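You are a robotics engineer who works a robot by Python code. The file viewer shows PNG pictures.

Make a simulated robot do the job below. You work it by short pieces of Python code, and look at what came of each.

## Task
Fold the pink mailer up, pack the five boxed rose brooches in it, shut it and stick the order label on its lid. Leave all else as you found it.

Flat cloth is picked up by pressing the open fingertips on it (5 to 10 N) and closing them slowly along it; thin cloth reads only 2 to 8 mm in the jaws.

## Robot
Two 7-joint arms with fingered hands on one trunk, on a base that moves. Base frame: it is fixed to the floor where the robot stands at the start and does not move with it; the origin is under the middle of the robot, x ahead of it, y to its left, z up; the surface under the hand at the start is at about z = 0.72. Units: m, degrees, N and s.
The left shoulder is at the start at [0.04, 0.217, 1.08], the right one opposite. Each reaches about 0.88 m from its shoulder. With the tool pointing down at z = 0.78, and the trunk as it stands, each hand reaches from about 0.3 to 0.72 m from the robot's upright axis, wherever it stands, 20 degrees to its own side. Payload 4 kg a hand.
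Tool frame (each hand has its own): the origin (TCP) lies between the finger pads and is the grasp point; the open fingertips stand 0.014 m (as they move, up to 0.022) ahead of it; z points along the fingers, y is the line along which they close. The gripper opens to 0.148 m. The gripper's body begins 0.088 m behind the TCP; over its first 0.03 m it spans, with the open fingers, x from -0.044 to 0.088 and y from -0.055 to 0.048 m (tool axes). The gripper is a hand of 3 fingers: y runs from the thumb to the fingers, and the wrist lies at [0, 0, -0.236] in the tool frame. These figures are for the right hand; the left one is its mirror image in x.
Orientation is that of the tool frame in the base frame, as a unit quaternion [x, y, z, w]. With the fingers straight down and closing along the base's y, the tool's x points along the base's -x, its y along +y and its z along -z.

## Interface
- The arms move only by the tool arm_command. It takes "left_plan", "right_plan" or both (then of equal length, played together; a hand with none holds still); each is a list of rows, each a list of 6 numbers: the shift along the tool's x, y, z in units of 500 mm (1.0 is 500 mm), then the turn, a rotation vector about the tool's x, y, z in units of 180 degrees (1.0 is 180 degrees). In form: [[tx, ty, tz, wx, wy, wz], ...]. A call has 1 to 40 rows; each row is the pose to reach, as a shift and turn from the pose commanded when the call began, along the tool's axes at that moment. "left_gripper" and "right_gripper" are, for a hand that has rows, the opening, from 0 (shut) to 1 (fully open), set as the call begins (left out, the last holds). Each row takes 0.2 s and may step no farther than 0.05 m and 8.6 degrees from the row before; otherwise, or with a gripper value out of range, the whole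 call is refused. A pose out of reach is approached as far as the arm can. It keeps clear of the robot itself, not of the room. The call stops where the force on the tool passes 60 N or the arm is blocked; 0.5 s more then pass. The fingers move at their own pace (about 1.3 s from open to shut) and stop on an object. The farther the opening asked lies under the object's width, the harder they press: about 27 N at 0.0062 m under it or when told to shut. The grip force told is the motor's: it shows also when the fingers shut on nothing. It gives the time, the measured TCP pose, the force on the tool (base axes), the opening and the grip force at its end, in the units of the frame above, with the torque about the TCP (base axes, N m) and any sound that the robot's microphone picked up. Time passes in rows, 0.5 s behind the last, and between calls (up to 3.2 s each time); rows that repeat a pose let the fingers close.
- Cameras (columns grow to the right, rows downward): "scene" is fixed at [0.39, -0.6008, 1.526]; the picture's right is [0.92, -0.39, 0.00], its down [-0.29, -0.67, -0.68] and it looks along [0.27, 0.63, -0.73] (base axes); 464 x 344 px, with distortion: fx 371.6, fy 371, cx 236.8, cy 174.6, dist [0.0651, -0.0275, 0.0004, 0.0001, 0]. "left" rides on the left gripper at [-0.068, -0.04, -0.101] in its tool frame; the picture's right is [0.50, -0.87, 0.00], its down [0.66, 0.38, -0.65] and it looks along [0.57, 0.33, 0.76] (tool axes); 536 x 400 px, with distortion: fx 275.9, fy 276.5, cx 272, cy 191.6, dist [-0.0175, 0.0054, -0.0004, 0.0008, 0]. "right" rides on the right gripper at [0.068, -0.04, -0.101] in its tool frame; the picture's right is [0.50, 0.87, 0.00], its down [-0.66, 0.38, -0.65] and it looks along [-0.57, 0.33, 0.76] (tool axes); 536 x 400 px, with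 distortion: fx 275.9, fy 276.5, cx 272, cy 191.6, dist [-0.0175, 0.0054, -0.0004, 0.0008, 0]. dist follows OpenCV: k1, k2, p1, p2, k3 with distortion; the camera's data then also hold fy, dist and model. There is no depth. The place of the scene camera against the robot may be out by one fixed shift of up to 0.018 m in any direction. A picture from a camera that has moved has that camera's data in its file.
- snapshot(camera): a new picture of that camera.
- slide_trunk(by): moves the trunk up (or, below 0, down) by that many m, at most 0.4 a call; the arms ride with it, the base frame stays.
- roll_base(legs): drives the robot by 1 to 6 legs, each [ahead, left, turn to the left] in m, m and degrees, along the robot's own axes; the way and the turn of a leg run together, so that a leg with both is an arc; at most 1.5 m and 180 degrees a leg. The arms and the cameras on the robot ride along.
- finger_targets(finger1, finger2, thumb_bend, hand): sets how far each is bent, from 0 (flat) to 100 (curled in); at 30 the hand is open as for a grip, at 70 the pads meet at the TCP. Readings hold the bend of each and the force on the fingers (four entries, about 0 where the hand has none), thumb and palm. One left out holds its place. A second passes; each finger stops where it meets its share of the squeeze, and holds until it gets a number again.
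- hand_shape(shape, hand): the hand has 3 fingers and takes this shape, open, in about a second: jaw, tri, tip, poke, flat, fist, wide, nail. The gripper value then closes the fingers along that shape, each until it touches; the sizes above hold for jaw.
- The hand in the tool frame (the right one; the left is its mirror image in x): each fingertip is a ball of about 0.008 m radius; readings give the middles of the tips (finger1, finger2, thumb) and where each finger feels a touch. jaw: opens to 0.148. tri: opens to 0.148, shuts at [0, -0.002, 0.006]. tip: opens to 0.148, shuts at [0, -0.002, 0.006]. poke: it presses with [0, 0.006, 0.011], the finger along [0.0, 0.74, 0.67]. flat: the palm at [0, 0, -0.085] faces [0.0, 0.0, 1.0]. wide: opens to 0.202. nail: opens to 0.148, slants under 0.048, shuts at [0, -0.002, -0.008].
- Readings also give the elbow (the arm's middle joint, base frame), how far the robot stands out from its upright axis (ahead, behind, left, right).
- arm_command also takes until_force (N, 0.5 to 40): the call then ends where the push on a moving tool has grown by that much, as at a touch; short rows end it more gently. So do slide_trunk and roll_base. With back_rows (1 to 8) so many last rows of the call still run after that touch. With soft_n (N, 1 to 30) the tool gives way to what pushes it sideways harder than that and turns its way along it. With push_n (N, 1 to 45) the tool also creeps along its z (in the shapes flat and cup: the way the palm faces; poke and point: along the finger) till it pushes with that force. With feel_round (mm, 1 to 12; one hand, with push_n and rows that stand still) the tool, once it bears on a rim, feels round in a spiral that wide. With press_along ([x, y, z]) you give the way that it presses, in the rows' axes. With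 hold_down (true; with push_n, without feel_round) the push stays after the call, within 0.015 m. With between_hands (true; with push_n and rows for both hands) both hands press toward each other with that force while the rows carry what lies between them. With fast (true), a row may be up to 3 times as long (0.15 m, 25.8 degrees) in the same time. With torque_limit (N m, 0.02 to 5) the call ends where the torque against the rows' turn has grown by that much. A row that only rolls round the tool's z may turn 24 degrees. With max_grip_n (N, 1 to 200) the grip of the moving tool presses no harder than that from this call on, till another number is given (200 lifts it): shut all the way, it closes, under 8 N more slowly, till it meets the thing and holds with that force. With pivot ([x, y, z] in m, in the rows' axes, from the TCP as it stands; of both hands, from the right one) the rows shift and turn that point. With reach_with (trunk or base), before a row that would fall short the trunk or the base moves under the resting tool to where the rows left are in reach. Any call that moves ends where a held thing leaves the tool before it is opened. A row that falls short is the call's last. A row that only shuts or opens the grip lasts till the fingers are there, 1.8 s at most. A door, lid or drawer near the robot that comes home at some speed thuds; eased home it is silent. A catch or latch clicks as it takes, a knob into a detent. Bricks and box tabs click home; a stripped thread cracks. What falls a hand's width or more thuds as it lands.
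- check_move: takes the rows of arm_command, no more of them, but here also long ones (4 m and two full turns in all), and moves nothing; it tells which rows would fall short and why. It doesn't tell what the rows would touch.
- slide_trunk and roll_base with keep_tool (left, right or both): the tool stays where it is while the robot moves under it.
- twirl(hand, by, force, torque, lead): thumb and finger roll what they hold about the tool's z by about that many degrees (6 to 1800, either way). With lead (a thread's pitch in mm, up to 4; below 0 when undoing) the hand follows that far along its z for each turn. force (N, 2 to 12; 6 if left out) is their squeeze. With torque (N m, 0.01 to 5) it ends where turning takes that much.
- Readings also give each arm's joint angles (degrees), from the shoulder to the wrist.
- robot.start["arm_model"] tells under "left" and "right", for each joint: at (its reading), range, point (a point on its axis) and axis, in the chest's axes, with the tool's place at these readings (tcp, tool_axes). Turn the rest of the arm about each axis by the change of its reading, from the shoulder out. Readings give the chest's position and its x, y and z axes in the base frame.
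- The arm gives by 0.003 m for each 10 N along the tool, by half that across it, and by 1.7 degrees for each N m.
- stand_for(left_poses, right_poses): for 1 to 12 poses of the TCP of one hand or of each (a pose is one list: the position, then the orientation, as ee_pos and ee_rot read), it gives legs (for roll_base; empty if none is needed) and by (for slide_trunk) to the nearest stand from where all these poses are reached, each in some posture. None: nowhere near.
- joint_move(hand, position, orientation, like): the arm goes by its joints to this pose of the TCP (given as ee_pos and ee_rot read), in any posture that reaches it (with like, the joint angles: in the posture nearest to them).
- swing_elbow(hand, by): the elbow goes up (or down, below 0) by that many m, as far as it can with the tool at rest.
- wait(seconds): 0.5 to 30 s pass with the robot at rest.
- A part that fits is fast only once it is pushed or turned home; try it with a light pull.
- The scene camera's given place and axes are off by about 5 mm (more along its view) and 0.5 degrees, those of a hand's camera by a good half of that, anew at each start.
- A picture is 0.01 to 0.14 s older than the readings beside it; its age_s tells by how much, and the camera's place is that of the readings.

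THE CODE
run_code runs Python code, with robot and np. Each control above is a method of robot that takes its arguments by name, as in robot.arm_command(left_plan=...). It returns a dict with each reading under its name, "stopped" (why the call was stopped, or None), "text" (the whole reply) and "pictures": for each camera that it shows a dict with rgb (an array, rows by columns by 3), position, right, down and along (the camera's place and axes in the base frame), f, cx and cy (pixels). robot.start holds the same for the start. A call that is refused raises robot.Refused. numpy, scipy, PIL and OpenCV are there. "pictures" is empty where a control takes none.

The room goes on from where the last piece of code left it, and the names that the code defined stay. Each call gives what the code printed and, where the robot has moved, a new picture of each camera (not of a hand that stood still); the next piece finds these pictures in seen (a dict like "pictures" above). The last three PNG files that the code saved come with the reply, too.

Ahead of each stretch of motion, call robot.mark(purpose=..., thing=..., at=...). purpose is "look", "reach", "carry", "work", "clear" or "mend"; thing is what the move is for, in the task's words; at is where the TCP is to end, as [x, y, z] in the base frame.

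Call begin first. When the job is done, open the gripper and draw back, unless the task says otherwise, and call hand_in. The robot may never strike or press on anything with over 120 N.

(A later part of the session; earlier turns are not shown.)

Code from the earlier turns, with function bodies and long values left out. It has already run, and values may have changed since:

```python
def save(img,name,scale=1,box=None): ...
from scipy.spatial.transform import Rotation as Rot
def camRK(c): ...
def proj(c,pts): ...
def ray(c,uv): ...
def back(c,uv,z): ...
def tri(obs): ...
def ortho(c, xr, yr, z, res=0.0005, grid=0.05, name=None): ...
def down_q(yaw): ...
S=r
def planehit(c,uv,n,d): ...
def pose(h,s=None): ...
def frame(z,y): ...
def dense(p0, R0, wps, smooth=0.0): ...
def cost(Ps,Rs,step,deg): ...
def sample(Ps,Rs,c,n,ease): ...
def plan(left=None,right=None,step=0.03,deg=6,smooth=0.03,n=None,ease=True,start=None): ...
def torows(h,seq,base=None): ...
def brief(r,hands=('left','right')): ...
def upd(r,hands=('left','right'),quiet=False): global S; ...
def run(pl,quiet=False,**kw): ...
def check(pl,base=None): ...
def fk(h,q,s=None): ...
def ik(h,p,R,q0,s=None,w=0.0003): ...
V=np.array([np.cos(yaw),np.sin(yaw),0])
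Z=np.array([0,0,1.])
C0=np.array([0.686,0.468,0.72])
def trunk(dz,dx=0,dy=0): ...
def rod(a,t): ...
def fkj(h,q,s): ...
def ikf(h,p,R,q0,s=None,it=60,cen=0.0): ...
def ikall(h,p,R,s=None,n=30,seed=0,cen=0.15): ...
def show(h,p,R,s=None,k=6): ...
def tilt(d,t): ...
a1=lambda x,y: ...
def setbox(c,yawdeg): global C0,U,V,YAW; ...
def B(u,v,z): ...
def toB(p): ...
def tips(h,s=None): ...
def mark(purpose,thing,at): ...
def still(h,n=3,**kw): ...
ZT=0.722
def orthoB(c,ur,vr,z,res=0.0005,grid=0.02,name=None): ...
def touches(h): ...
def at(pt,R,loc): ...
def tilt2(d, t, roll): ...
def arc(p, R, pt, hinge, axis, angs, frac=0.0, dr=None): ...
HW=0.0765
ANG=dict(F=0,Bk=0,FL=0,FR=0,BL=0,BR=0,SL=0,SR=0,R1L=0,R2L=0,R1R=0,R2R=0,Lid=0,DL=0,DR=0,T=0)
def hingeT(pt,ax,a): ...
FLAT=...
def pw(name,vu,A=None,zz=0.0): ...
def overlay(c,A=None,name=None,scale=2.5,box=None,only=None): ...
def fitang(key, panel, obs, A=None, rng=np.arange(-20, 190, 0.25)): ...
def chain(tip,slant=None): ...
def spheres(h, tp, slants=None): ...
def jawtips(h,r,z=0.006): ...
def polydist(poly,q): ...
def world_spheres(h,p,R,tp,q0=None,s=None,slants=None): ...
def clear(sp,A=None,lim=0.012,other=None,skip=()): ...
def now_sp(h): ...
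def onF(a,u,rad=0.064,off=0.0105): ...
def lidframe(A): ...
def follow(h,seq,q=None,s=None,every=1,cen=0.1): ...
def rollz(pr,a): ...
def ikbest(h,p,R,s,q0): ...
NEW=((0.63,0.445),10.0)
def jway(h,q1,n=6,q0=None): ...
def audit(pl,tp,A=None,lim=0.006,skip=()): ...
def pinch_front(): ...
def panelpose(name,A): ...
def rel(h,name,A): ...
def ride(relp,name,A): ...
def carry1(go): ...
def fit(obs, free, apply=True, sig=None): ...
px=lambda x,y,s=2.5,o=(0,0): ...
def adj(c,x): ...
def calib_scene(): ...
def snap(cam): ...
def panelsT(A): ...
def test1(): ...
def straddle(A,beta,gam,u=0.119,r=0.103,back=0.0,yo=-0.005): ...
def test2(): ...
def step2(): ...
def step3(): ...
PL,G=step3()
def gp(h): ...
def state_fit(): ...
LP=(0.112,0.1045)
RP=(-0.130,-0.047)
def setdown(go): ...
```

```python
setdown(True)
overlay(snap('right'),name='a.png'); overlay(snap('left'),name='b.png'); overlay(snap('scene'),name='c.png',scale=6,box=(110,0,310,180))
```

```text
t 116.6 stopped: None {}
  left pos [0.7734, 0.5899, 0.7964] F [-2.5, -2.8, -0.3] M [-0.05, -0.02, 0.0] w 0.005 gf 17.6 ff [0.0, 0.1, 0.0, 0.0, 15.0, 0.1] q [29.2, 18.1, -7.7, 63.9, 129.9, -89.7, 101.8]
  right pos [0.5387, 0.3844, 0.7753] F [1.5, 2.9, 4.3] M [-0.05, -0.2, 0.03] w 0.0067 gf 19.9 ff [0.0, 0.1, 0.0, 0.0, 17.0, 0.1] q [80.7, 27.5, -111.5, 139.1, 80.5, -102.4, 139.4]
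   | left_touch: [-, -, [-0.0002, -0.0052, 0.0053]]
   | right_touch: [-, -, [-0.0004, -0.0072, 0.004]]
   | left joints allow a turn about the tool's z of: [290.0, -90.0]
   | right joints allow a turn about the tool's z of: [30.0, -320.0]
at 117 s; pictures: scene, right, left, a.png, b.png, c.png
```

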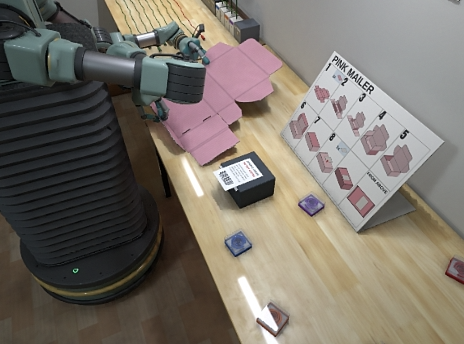

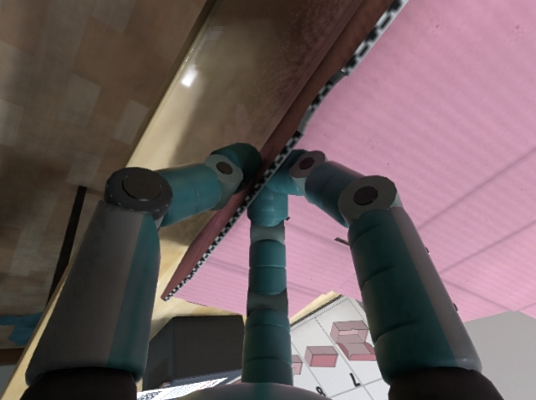

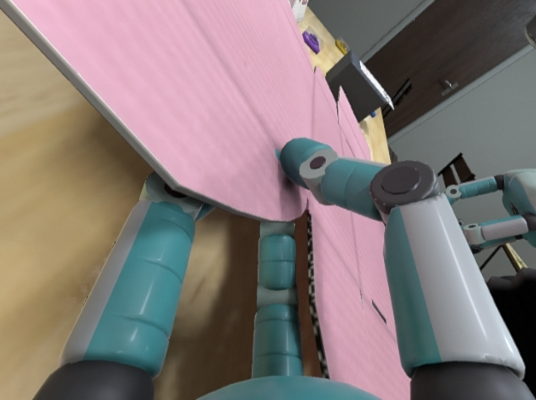

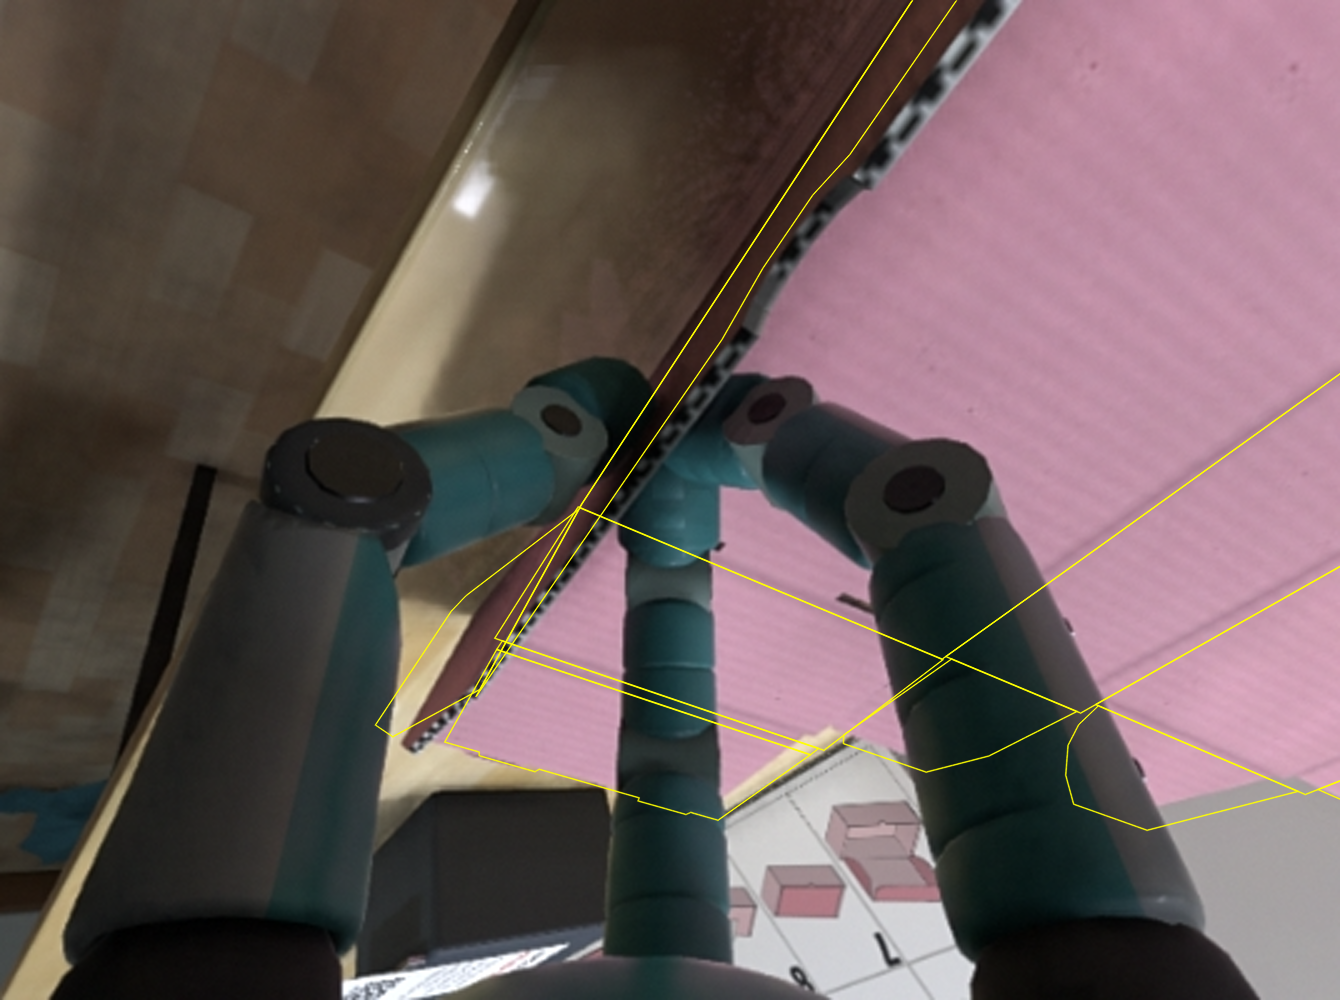

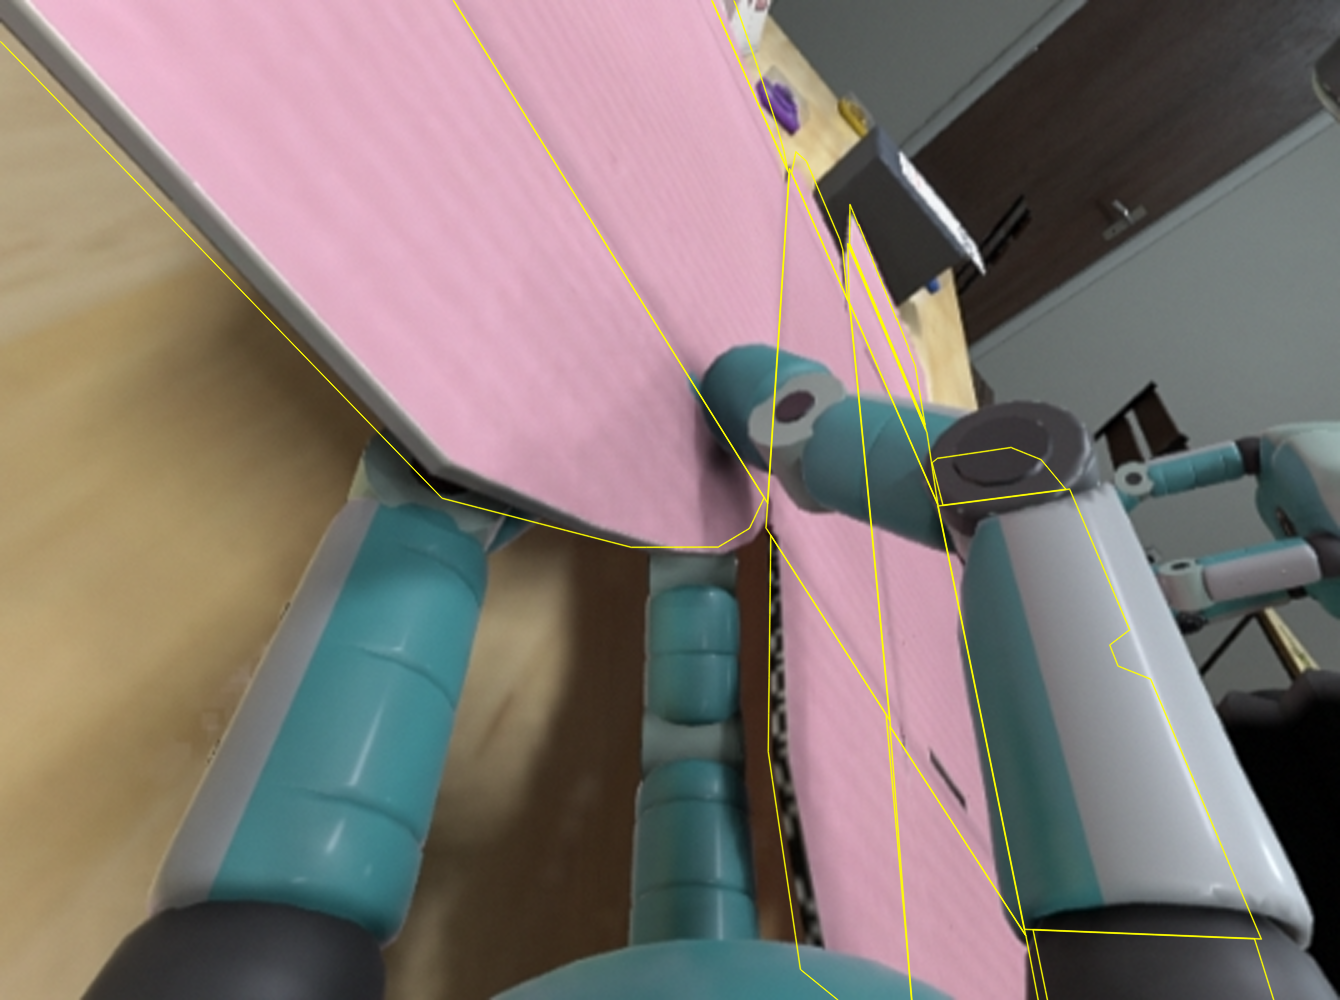

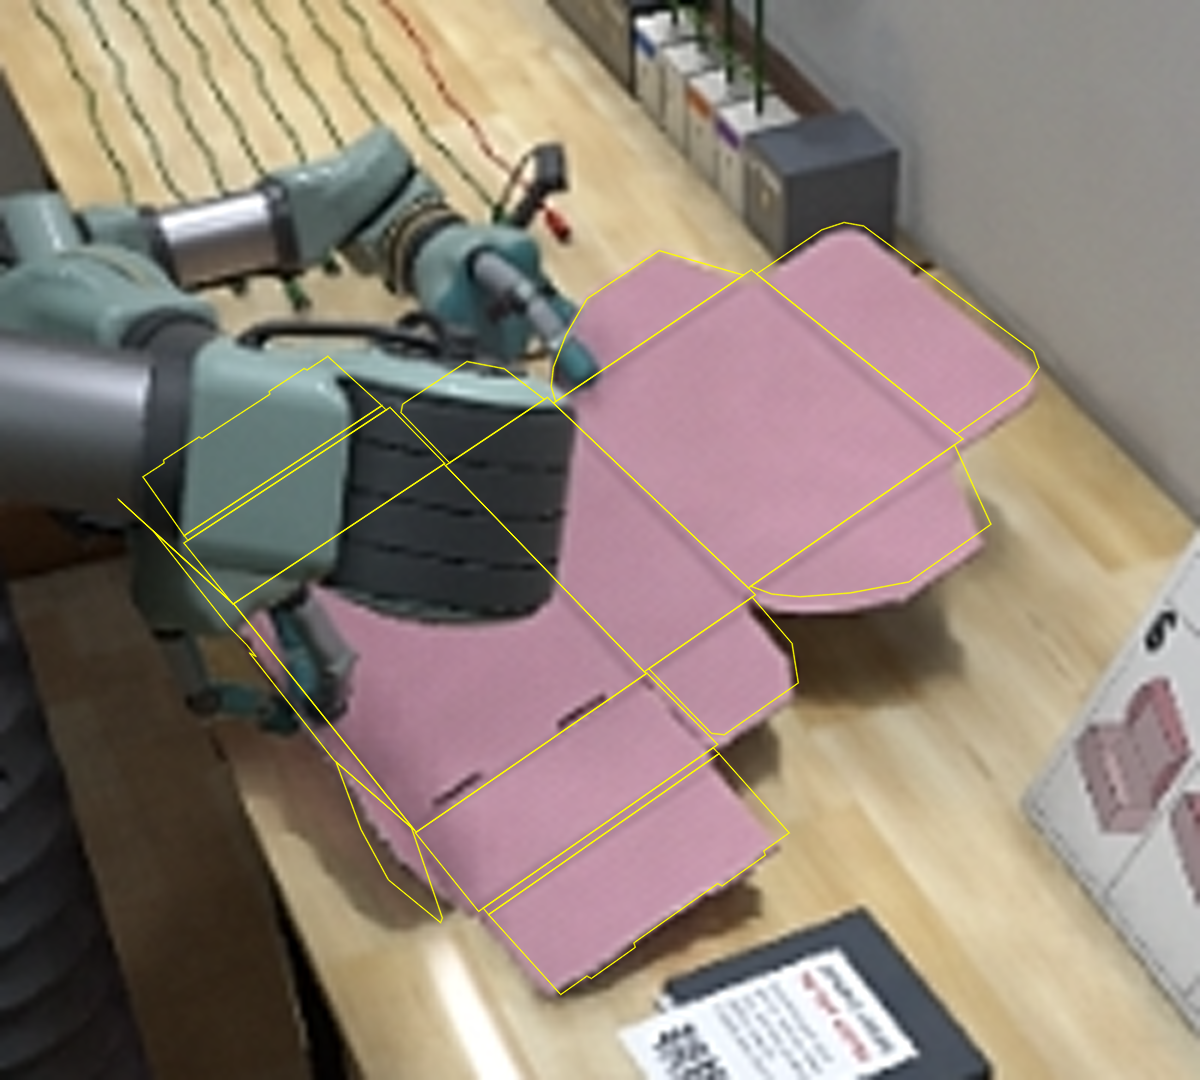

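```python
def bg(th): return np.interp(th,[18,50,88,120,144],[-7,-3,0,7,13]),np.interp(th,[18,50,88,120,144],[-4,0,10,18,20])
def foldtest():
    q=np.array(S['left_joint angles'])
    for th in (50,70,88,105,120,132,144):
        A={**ANG,'pitch':0,'Bk':th}; p,R=straddle(A,*bg(th),u=LP[0],r=LP[1]); sp=world_spheres('left',p,R,np.array(S['left_fingertips']),q); q=sp[3]
        print(th,q.round(0),' '.join(t for t in clear(sp,A,0.012).split() if 'tip' not in t))
foldtest()
def rhold(z,u=-0.012,v=-0.008): return (B(u,v,z),tilt(V,3)*Rot.from_euler('z',-90,degrees=True))
def r_over():
    p,R=pose('right'); h=rhold(0.05)
    print(h[1].as_matrix().round(2))
    w=[(p-R.apply([0,0,0.045]),R),(B(-0.025,-0.04,0.115),tilt(V,6)*Rot.from_euler('z',-50,degrees=True)),(h[0]+0.035*Z,h[1]),h]
    pl=plan(right=w,step=0.018,smooth=0.012); pl['right']=[(p,R)]*2+pl['right']; check(pl)
    audit(pl,{'right':jawtips('right',0.023)},lim=0.004); return pl
PL=r_over()
```

```text
50 [  29.   15.   -2.   61.  133. -100.   71.] f1-mid:DL=2 f2-mid:DL=2 th-mid:DL=6 f2-mid:BL=10 f1-prox:DL=10 f2-prox:BL=10
70 [  25.   15.   -0.   74.  130. -103.   62.] f1-mid:DL=2 f2-mid:DL=2 th-mid:DL=5 f1-prox:DL=11
88 [  20.   15.    2.   87.  125. -104.   54.] f1-mid:DL=3 f2-mid:DL=3 th-mid:DL=5
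105 [  16.   14.    3.   98.  121. -106.   45.] th-mid:DL=3 f1-mid:DL=4 f2-mid:DL=4
120 [  11.   12.    5.  107.  115. -108.   36.] th-mid:DL=2 f1-mid:DL=6 f2-mid:DL=6
132 [   7.   10.    7.  112.  111. -110.   26.] th-mid:DL=1 f1-mid:DL=7 f2-mid:DL=7
144 [   3.    6.    9.  116.  107. -111.   14.] th-mid:DL=-1 f1-mid:DL=8 f2-mid:DL=8 th-prox:DL=11 cam:DL=12
[[-0.98 -0.17  0.05]
 [-0.17  0.98  0.01]
 [-0.05  0.   -1.  ]]
every row is in reach
right fingertips at the last pose, as now bent (base frame): [[0.62, 0.432, 0.768], [0.63, 0.433, 0.768], [0.627, 0.418, 0.767]]
audit 22 rows:
  3 r: th-tip:F=3
at 117 s; pictures: scene
```

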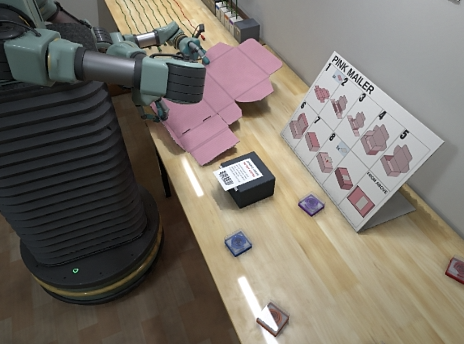

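```python
mark("reach","pink mailer (hold its bottom down)",PL['right'][-1][0])
run(PL,right_gripper=0.27)
overlay(snap('right'),name='a.png'); overlay(snap('scene'),name='c.png',scale=6,box=(110,0,310,180))
```

```text
t 123.5 stopped: None {}
  right pos [0.6243, 0.4298, 0.7722] F [-0.5, -0.7, -0.3] M [0.01, 0.0, -0.01] w 0.0397 gf 0.1 ff [0.0, 0.1, 0.0, 0.0, 0.1, 0.0] q [77.8, 21.2, -97.0, 108.2, 102.9, -98.9, 19.3]
   | left_touch: [-, -, [0.0001, -0.0049, 0.005]]
   | right joints allow a turn about the tool's z of: [160.0, -200.0]
at 123 s; pictures: scene, right, a.png, c.png
```

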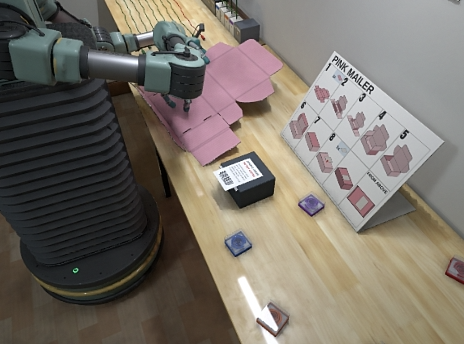

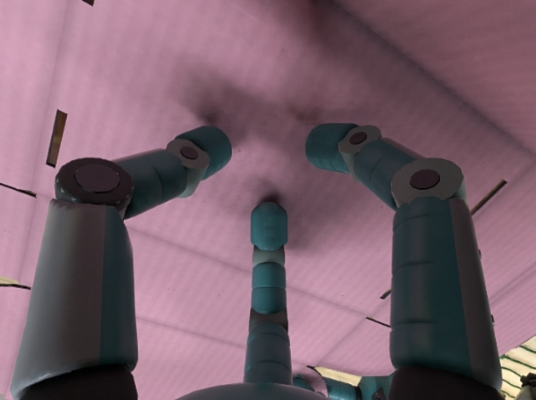

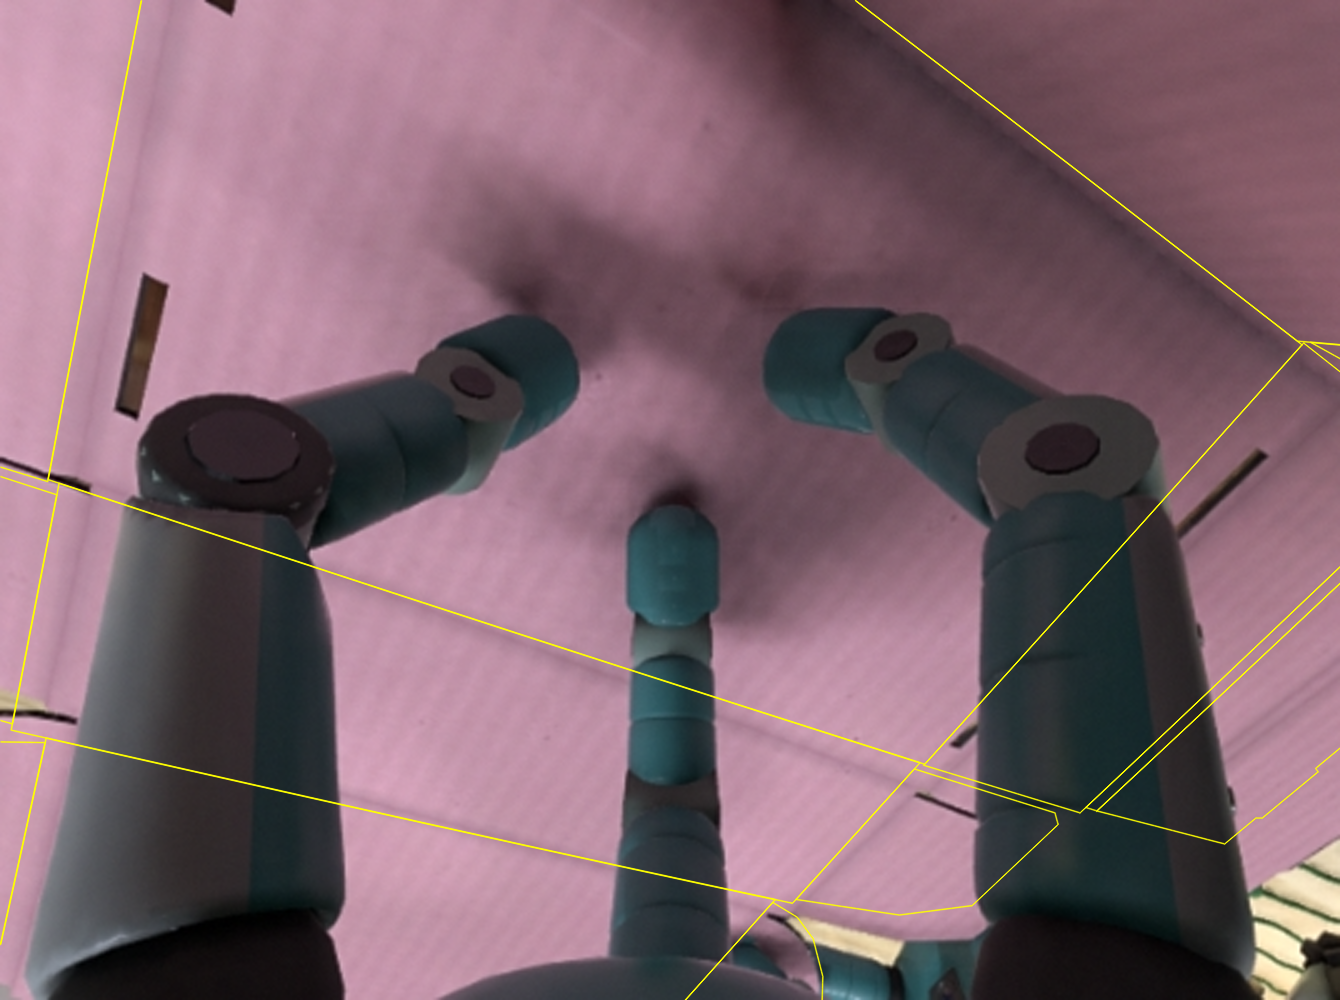

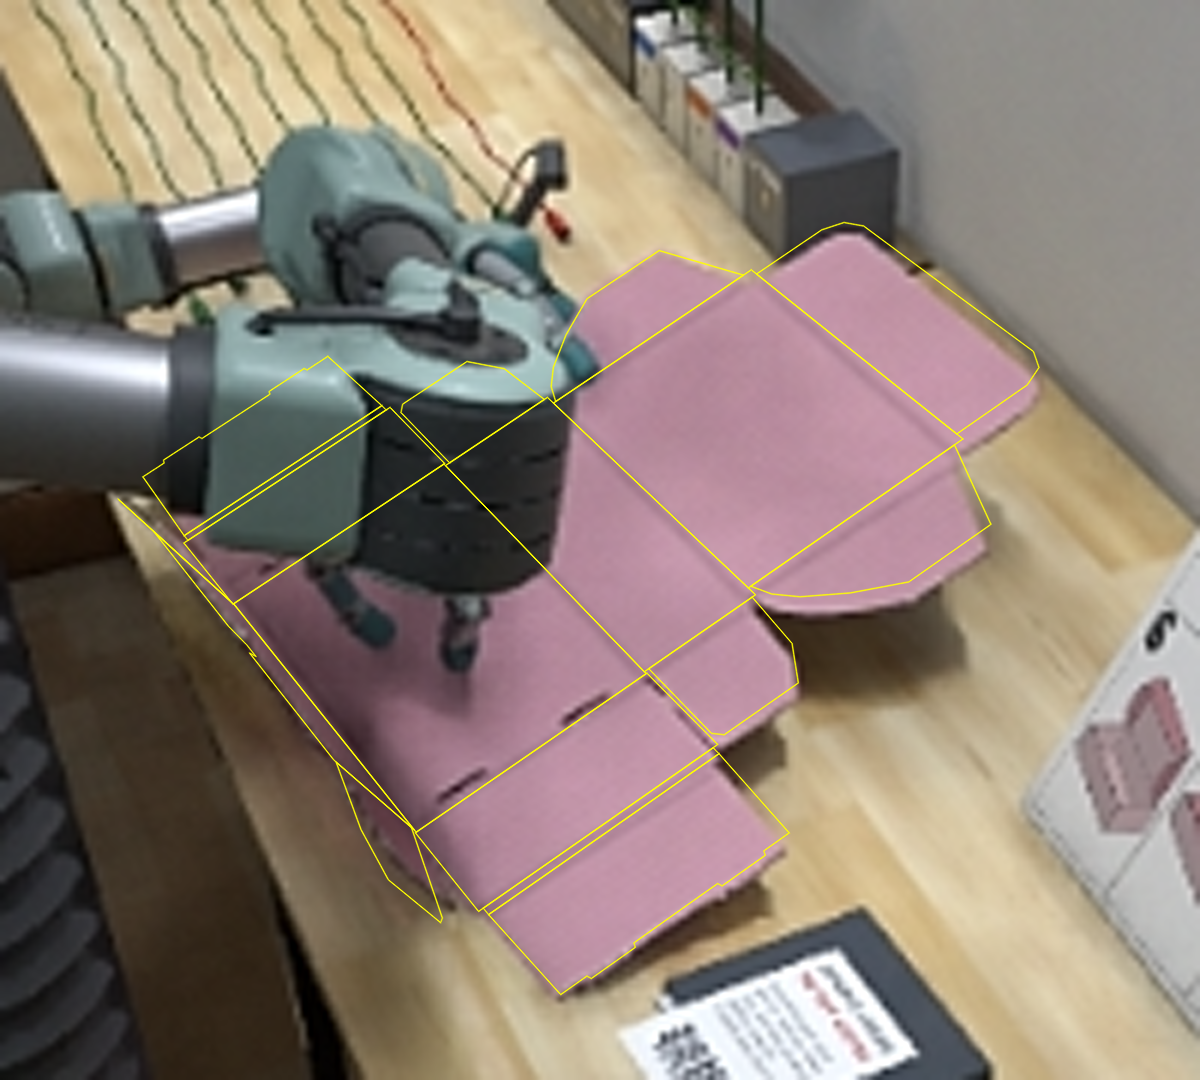

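```python
def press_base():
    n=11; seqL=[];seqR=[]; p0,R0=pose('left'); A0={**ANG,'pitch':-18,'Bk':0}
    L0=straddle(A0,-7,-4,u=LP[0],r=LP[1]); off=p0-L0[0]; print(toB(gp('left')),off)
    zl=0.0796
    for i in range(1,n+1):
        s=i/n; z=0.05+(0.0105-0.05)*s; seqR.append(rhold(z))
        pit=np.clip((z-0.014)/0.031,0,1)*18
        th=np.degrees(np.arcsin((zl+0.004*s-0.153*np.sin(np.radians(pit)))/LP[1]))
        L=straddle({**A0,'pitch':-pit,'Bk':th-pit},*bg(th),u=LP[0],r=LP[1]); seqL.append((L[0]+off*np.array([1,1,1-s]),L[1]))
    pl={'left':seqL,'right':seqR}; check(pl); print(th)
    mark("work","pink mailer's back wall",seqR[-1][0]); run(pl,right_gripper=0.25)
    ANG.update(pitch=0,Bk=th,roll=0,dz=0,Lid=0,F=80)
    still('right',4,push_n=20,hold_down=True)
    print(toB(gp('left')),toB(tips('right')))
    overlay(snap('right'),name='a.png'); overlay(snap('left'),name='b.png'); overlay(snap('scene'),name='c.png',scale=6,box=(110,0,310,180))
press_base()
```

```text
[0.1144 0.167  0.0791] [-0.0021  0.0021  0.0004]
every row is in reach
left fingertips at the last pose, as now bent (base frame): [[0.756, 0.583, 0.805], [0.749, 0.582, 0.796], [0.743, 0.58, 0.808]]
right fingertips at the last pose, as now bent (base frame): [[0.598, 0.441, 0.725], [0.646, 0.45, 0.728], [0.63, 0.404, 0.726]]
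53.130102354155994
t 126.3 stopped: None {}
  left pos [0.7496, 0.5866, 0.8002] F [0.1, 1.9, -4.4] M [0.0, -0.05, 0.05] w 0.0049 gf 18.1 ff [0.0, 0.1, 0.1, 0.1, 14.7, 0.0] q [27.0, 15.5, -2.0, 65.1, 132.4, -99.1, 70.0]
  right pos [0.6248, 0.4325, 0.7389] F [0.2, -2.7, 13.0] M [-0.05, 0.03, -0.02] w 0.0381 gf 0.1 ff [5.6, 3.7, 0.0, 0.1, 4.6, 0.0] q [73.3, 20.8, -97.3, 105.4, 97.4, -96.6, 16.2]
   | left_touch: [-, -, [0.0005, -0.0055, 0.0052]]
   | right_touch: [[0.0223, 0.0081, 0.0145], [-0.0231, 0.0158, 0.0168], [0.0052, -0.0289, 0.0147]]
   | left joints allow a turn about the tool's z of: [270.0, -120.0]
   | right joints allow a turn about the tool's z of: [160.0, -190.0]
t 127.8 stopped: None {}
  right pos [0.625, 0.4326, 0.7389] F [1.0, -3.7, 18.6] M [-0.27, 0.19, 0.03] w 0.0367 gf 0.1 ff [9.8, 0.0, 0.0, 0.0, 9.5, 0.0] q [73.4, 20.5, -97.5, 104.9, 97.8, -96.9, 16.2]
   | left_mean force: [-0.39, 0.81, -6.32]
   | left_touch: [-, -, [-0.0005, -0.0049, 0.0055]]
   | right_mean force: [0.09, -2.53, 18.41]
   | right_touch: [[0.0227, 0.0079, 0.0135], -, [0.0044, -0.029, 0.0153]]
   | right joints allow a turn about the tool's z of: [160.0, -190.0]
[0.1119 0.1385 0.0814] [[ 0.0001 -0.0286  0.0112]
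 [ 0.0017  0.0165  0.0136]
 [-0.037  -0.0065  0.0102]]
at 128 s; pictures: scene, right, left, a.png, b.png, c.png
```

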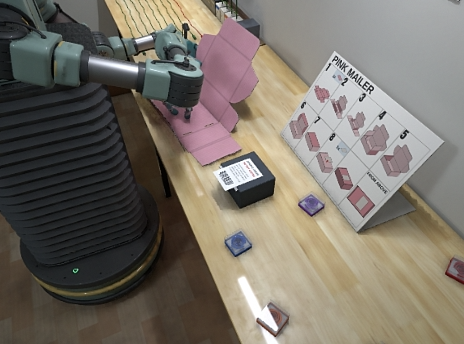

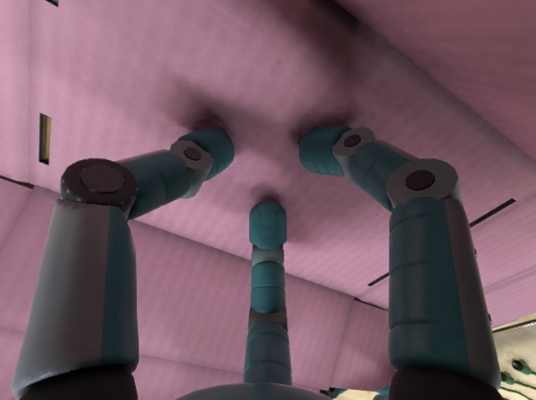

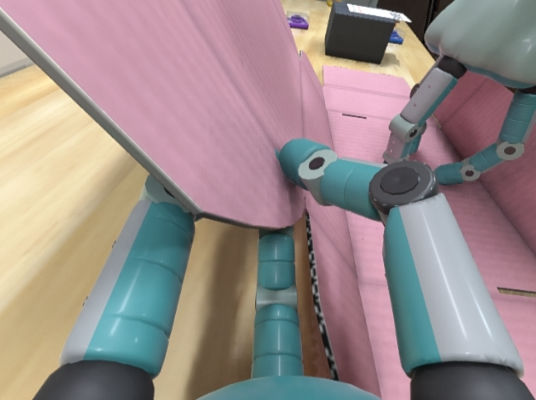

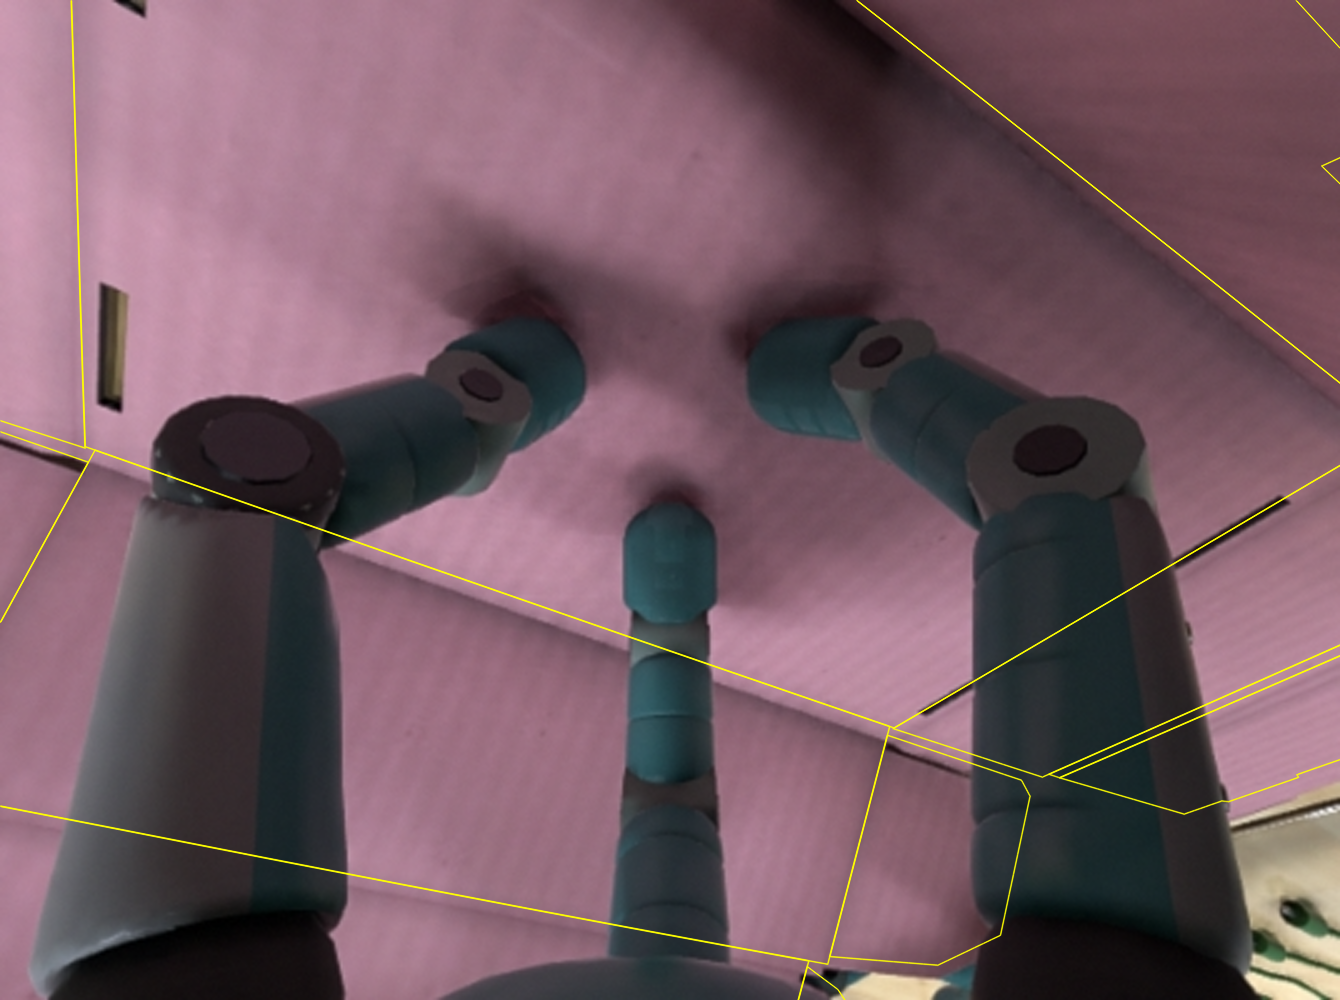

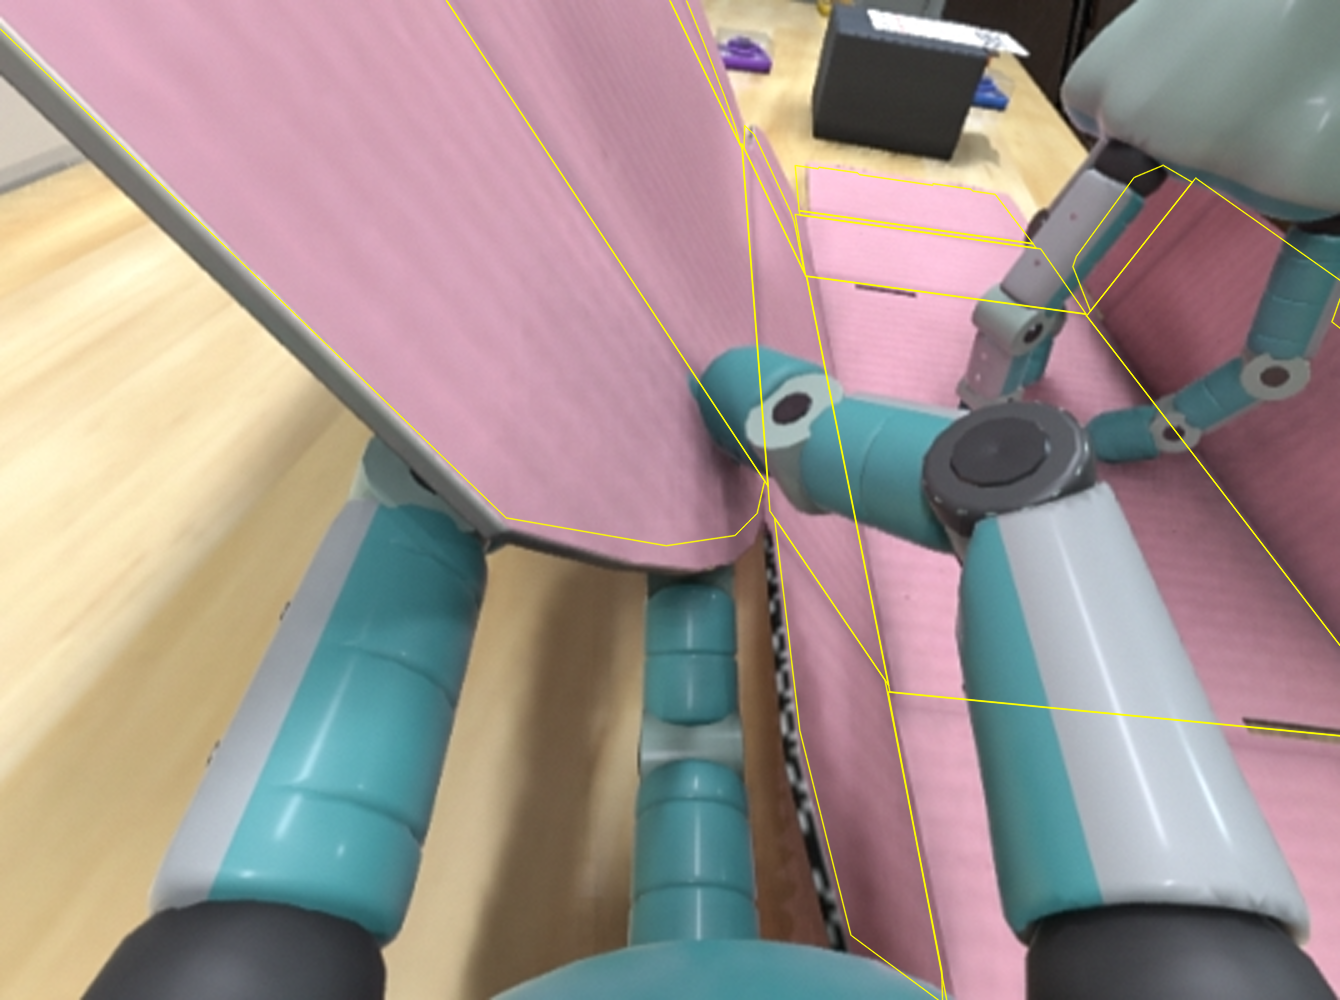

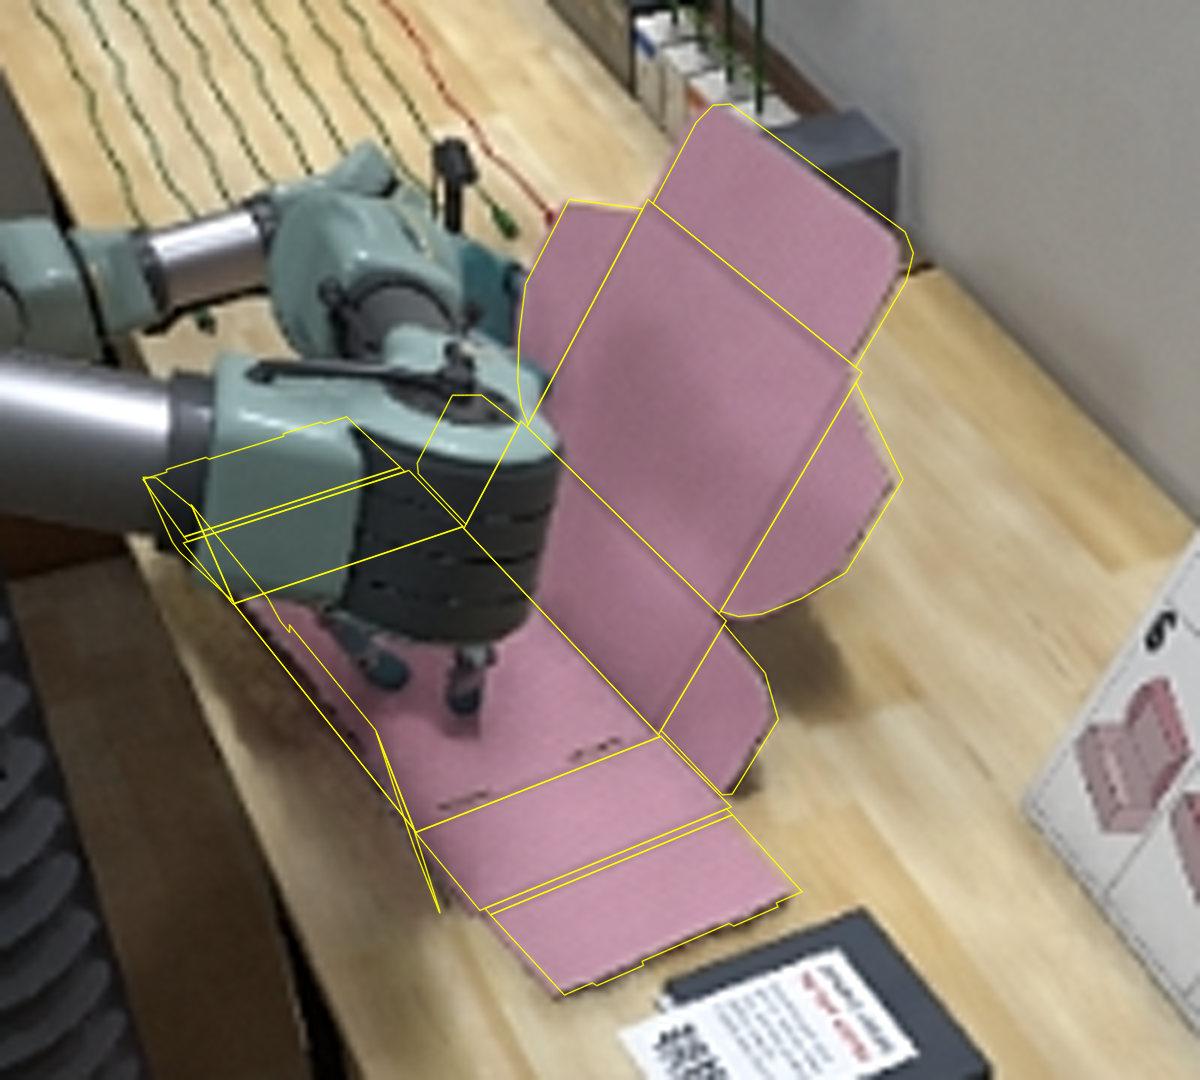

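```python
def Lfold(th,dr):
    A={**ANG,'Bk':th}; p,R=straddle(A,*bg(th),u=LP[0],r=LP[1]); er,n=lidframe(A); return p+er*dr,R
def fold1():
    ths=np.linspace(56,88,8); seq=[Lfold(t,np.interp(t,[53,62,88],[-0.003,-0.006,-0.012])) for t in ths]; seq+=[seq[-1]]*2
    pl={'left':seq}; check(pl); spR=now_sp('right'); print(clear(spR,{**ANG,'Bk':90},0.03,skip=('base','table','F')))
    mark("work","pink mailer's back wall",seq[-1][0]); run(pl); ANG['Bk']=88
    print(toB(gp('left')))
    overlay(snap('right'),name='a.png'); overlay(snap('left'),name='b.png'); overlay(snap('scene'),name='c.png',scale=6,box=(110,0,310,180))
fold1()
```

```text
every row is in reach
left fingertips at the last pose, as now bent (base frame): [[0.698, 0.571, 0.82], [0.698, 0.573, 0.81], [0.685, 0.57, 0.817]]
f2-prox:Bk=27 wrist:T=28 f2-mid:Bk=29 f2-prox:Lid=29
t 130.5 stopped: None {}
  left pos [0.6959, 0.578, 0.8224] F [2.9, 1.9, 5.8] M [-0.16, 0.04, 0.03] w 0.0048 gf 18.4 ff [0.0, 0.1, 0.0, 0.1, 15.2, 0.1] q [19.8, 15.3, 1.4, 86.6, 125.7, -103.5, 52.1]
   | left_mean force: [2.19, 2.05, 5.8]
   | left_touch: [-, -, [-0.0002, -0.005, 0.0047]]
   | right_mean force: [0.69, -2.61, 19.21]
   | right_touch: [[0.0233, 0.0083, 0.0141], -, [0.0049, -0.0278, 0.0139]]
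   | left joints allow a turn about the tool's z of: [110.0, -160.0]
[0.1136 0.083  0.0996]
at 130 s; pictures: scene, left, a.png, b.png, c.png
```

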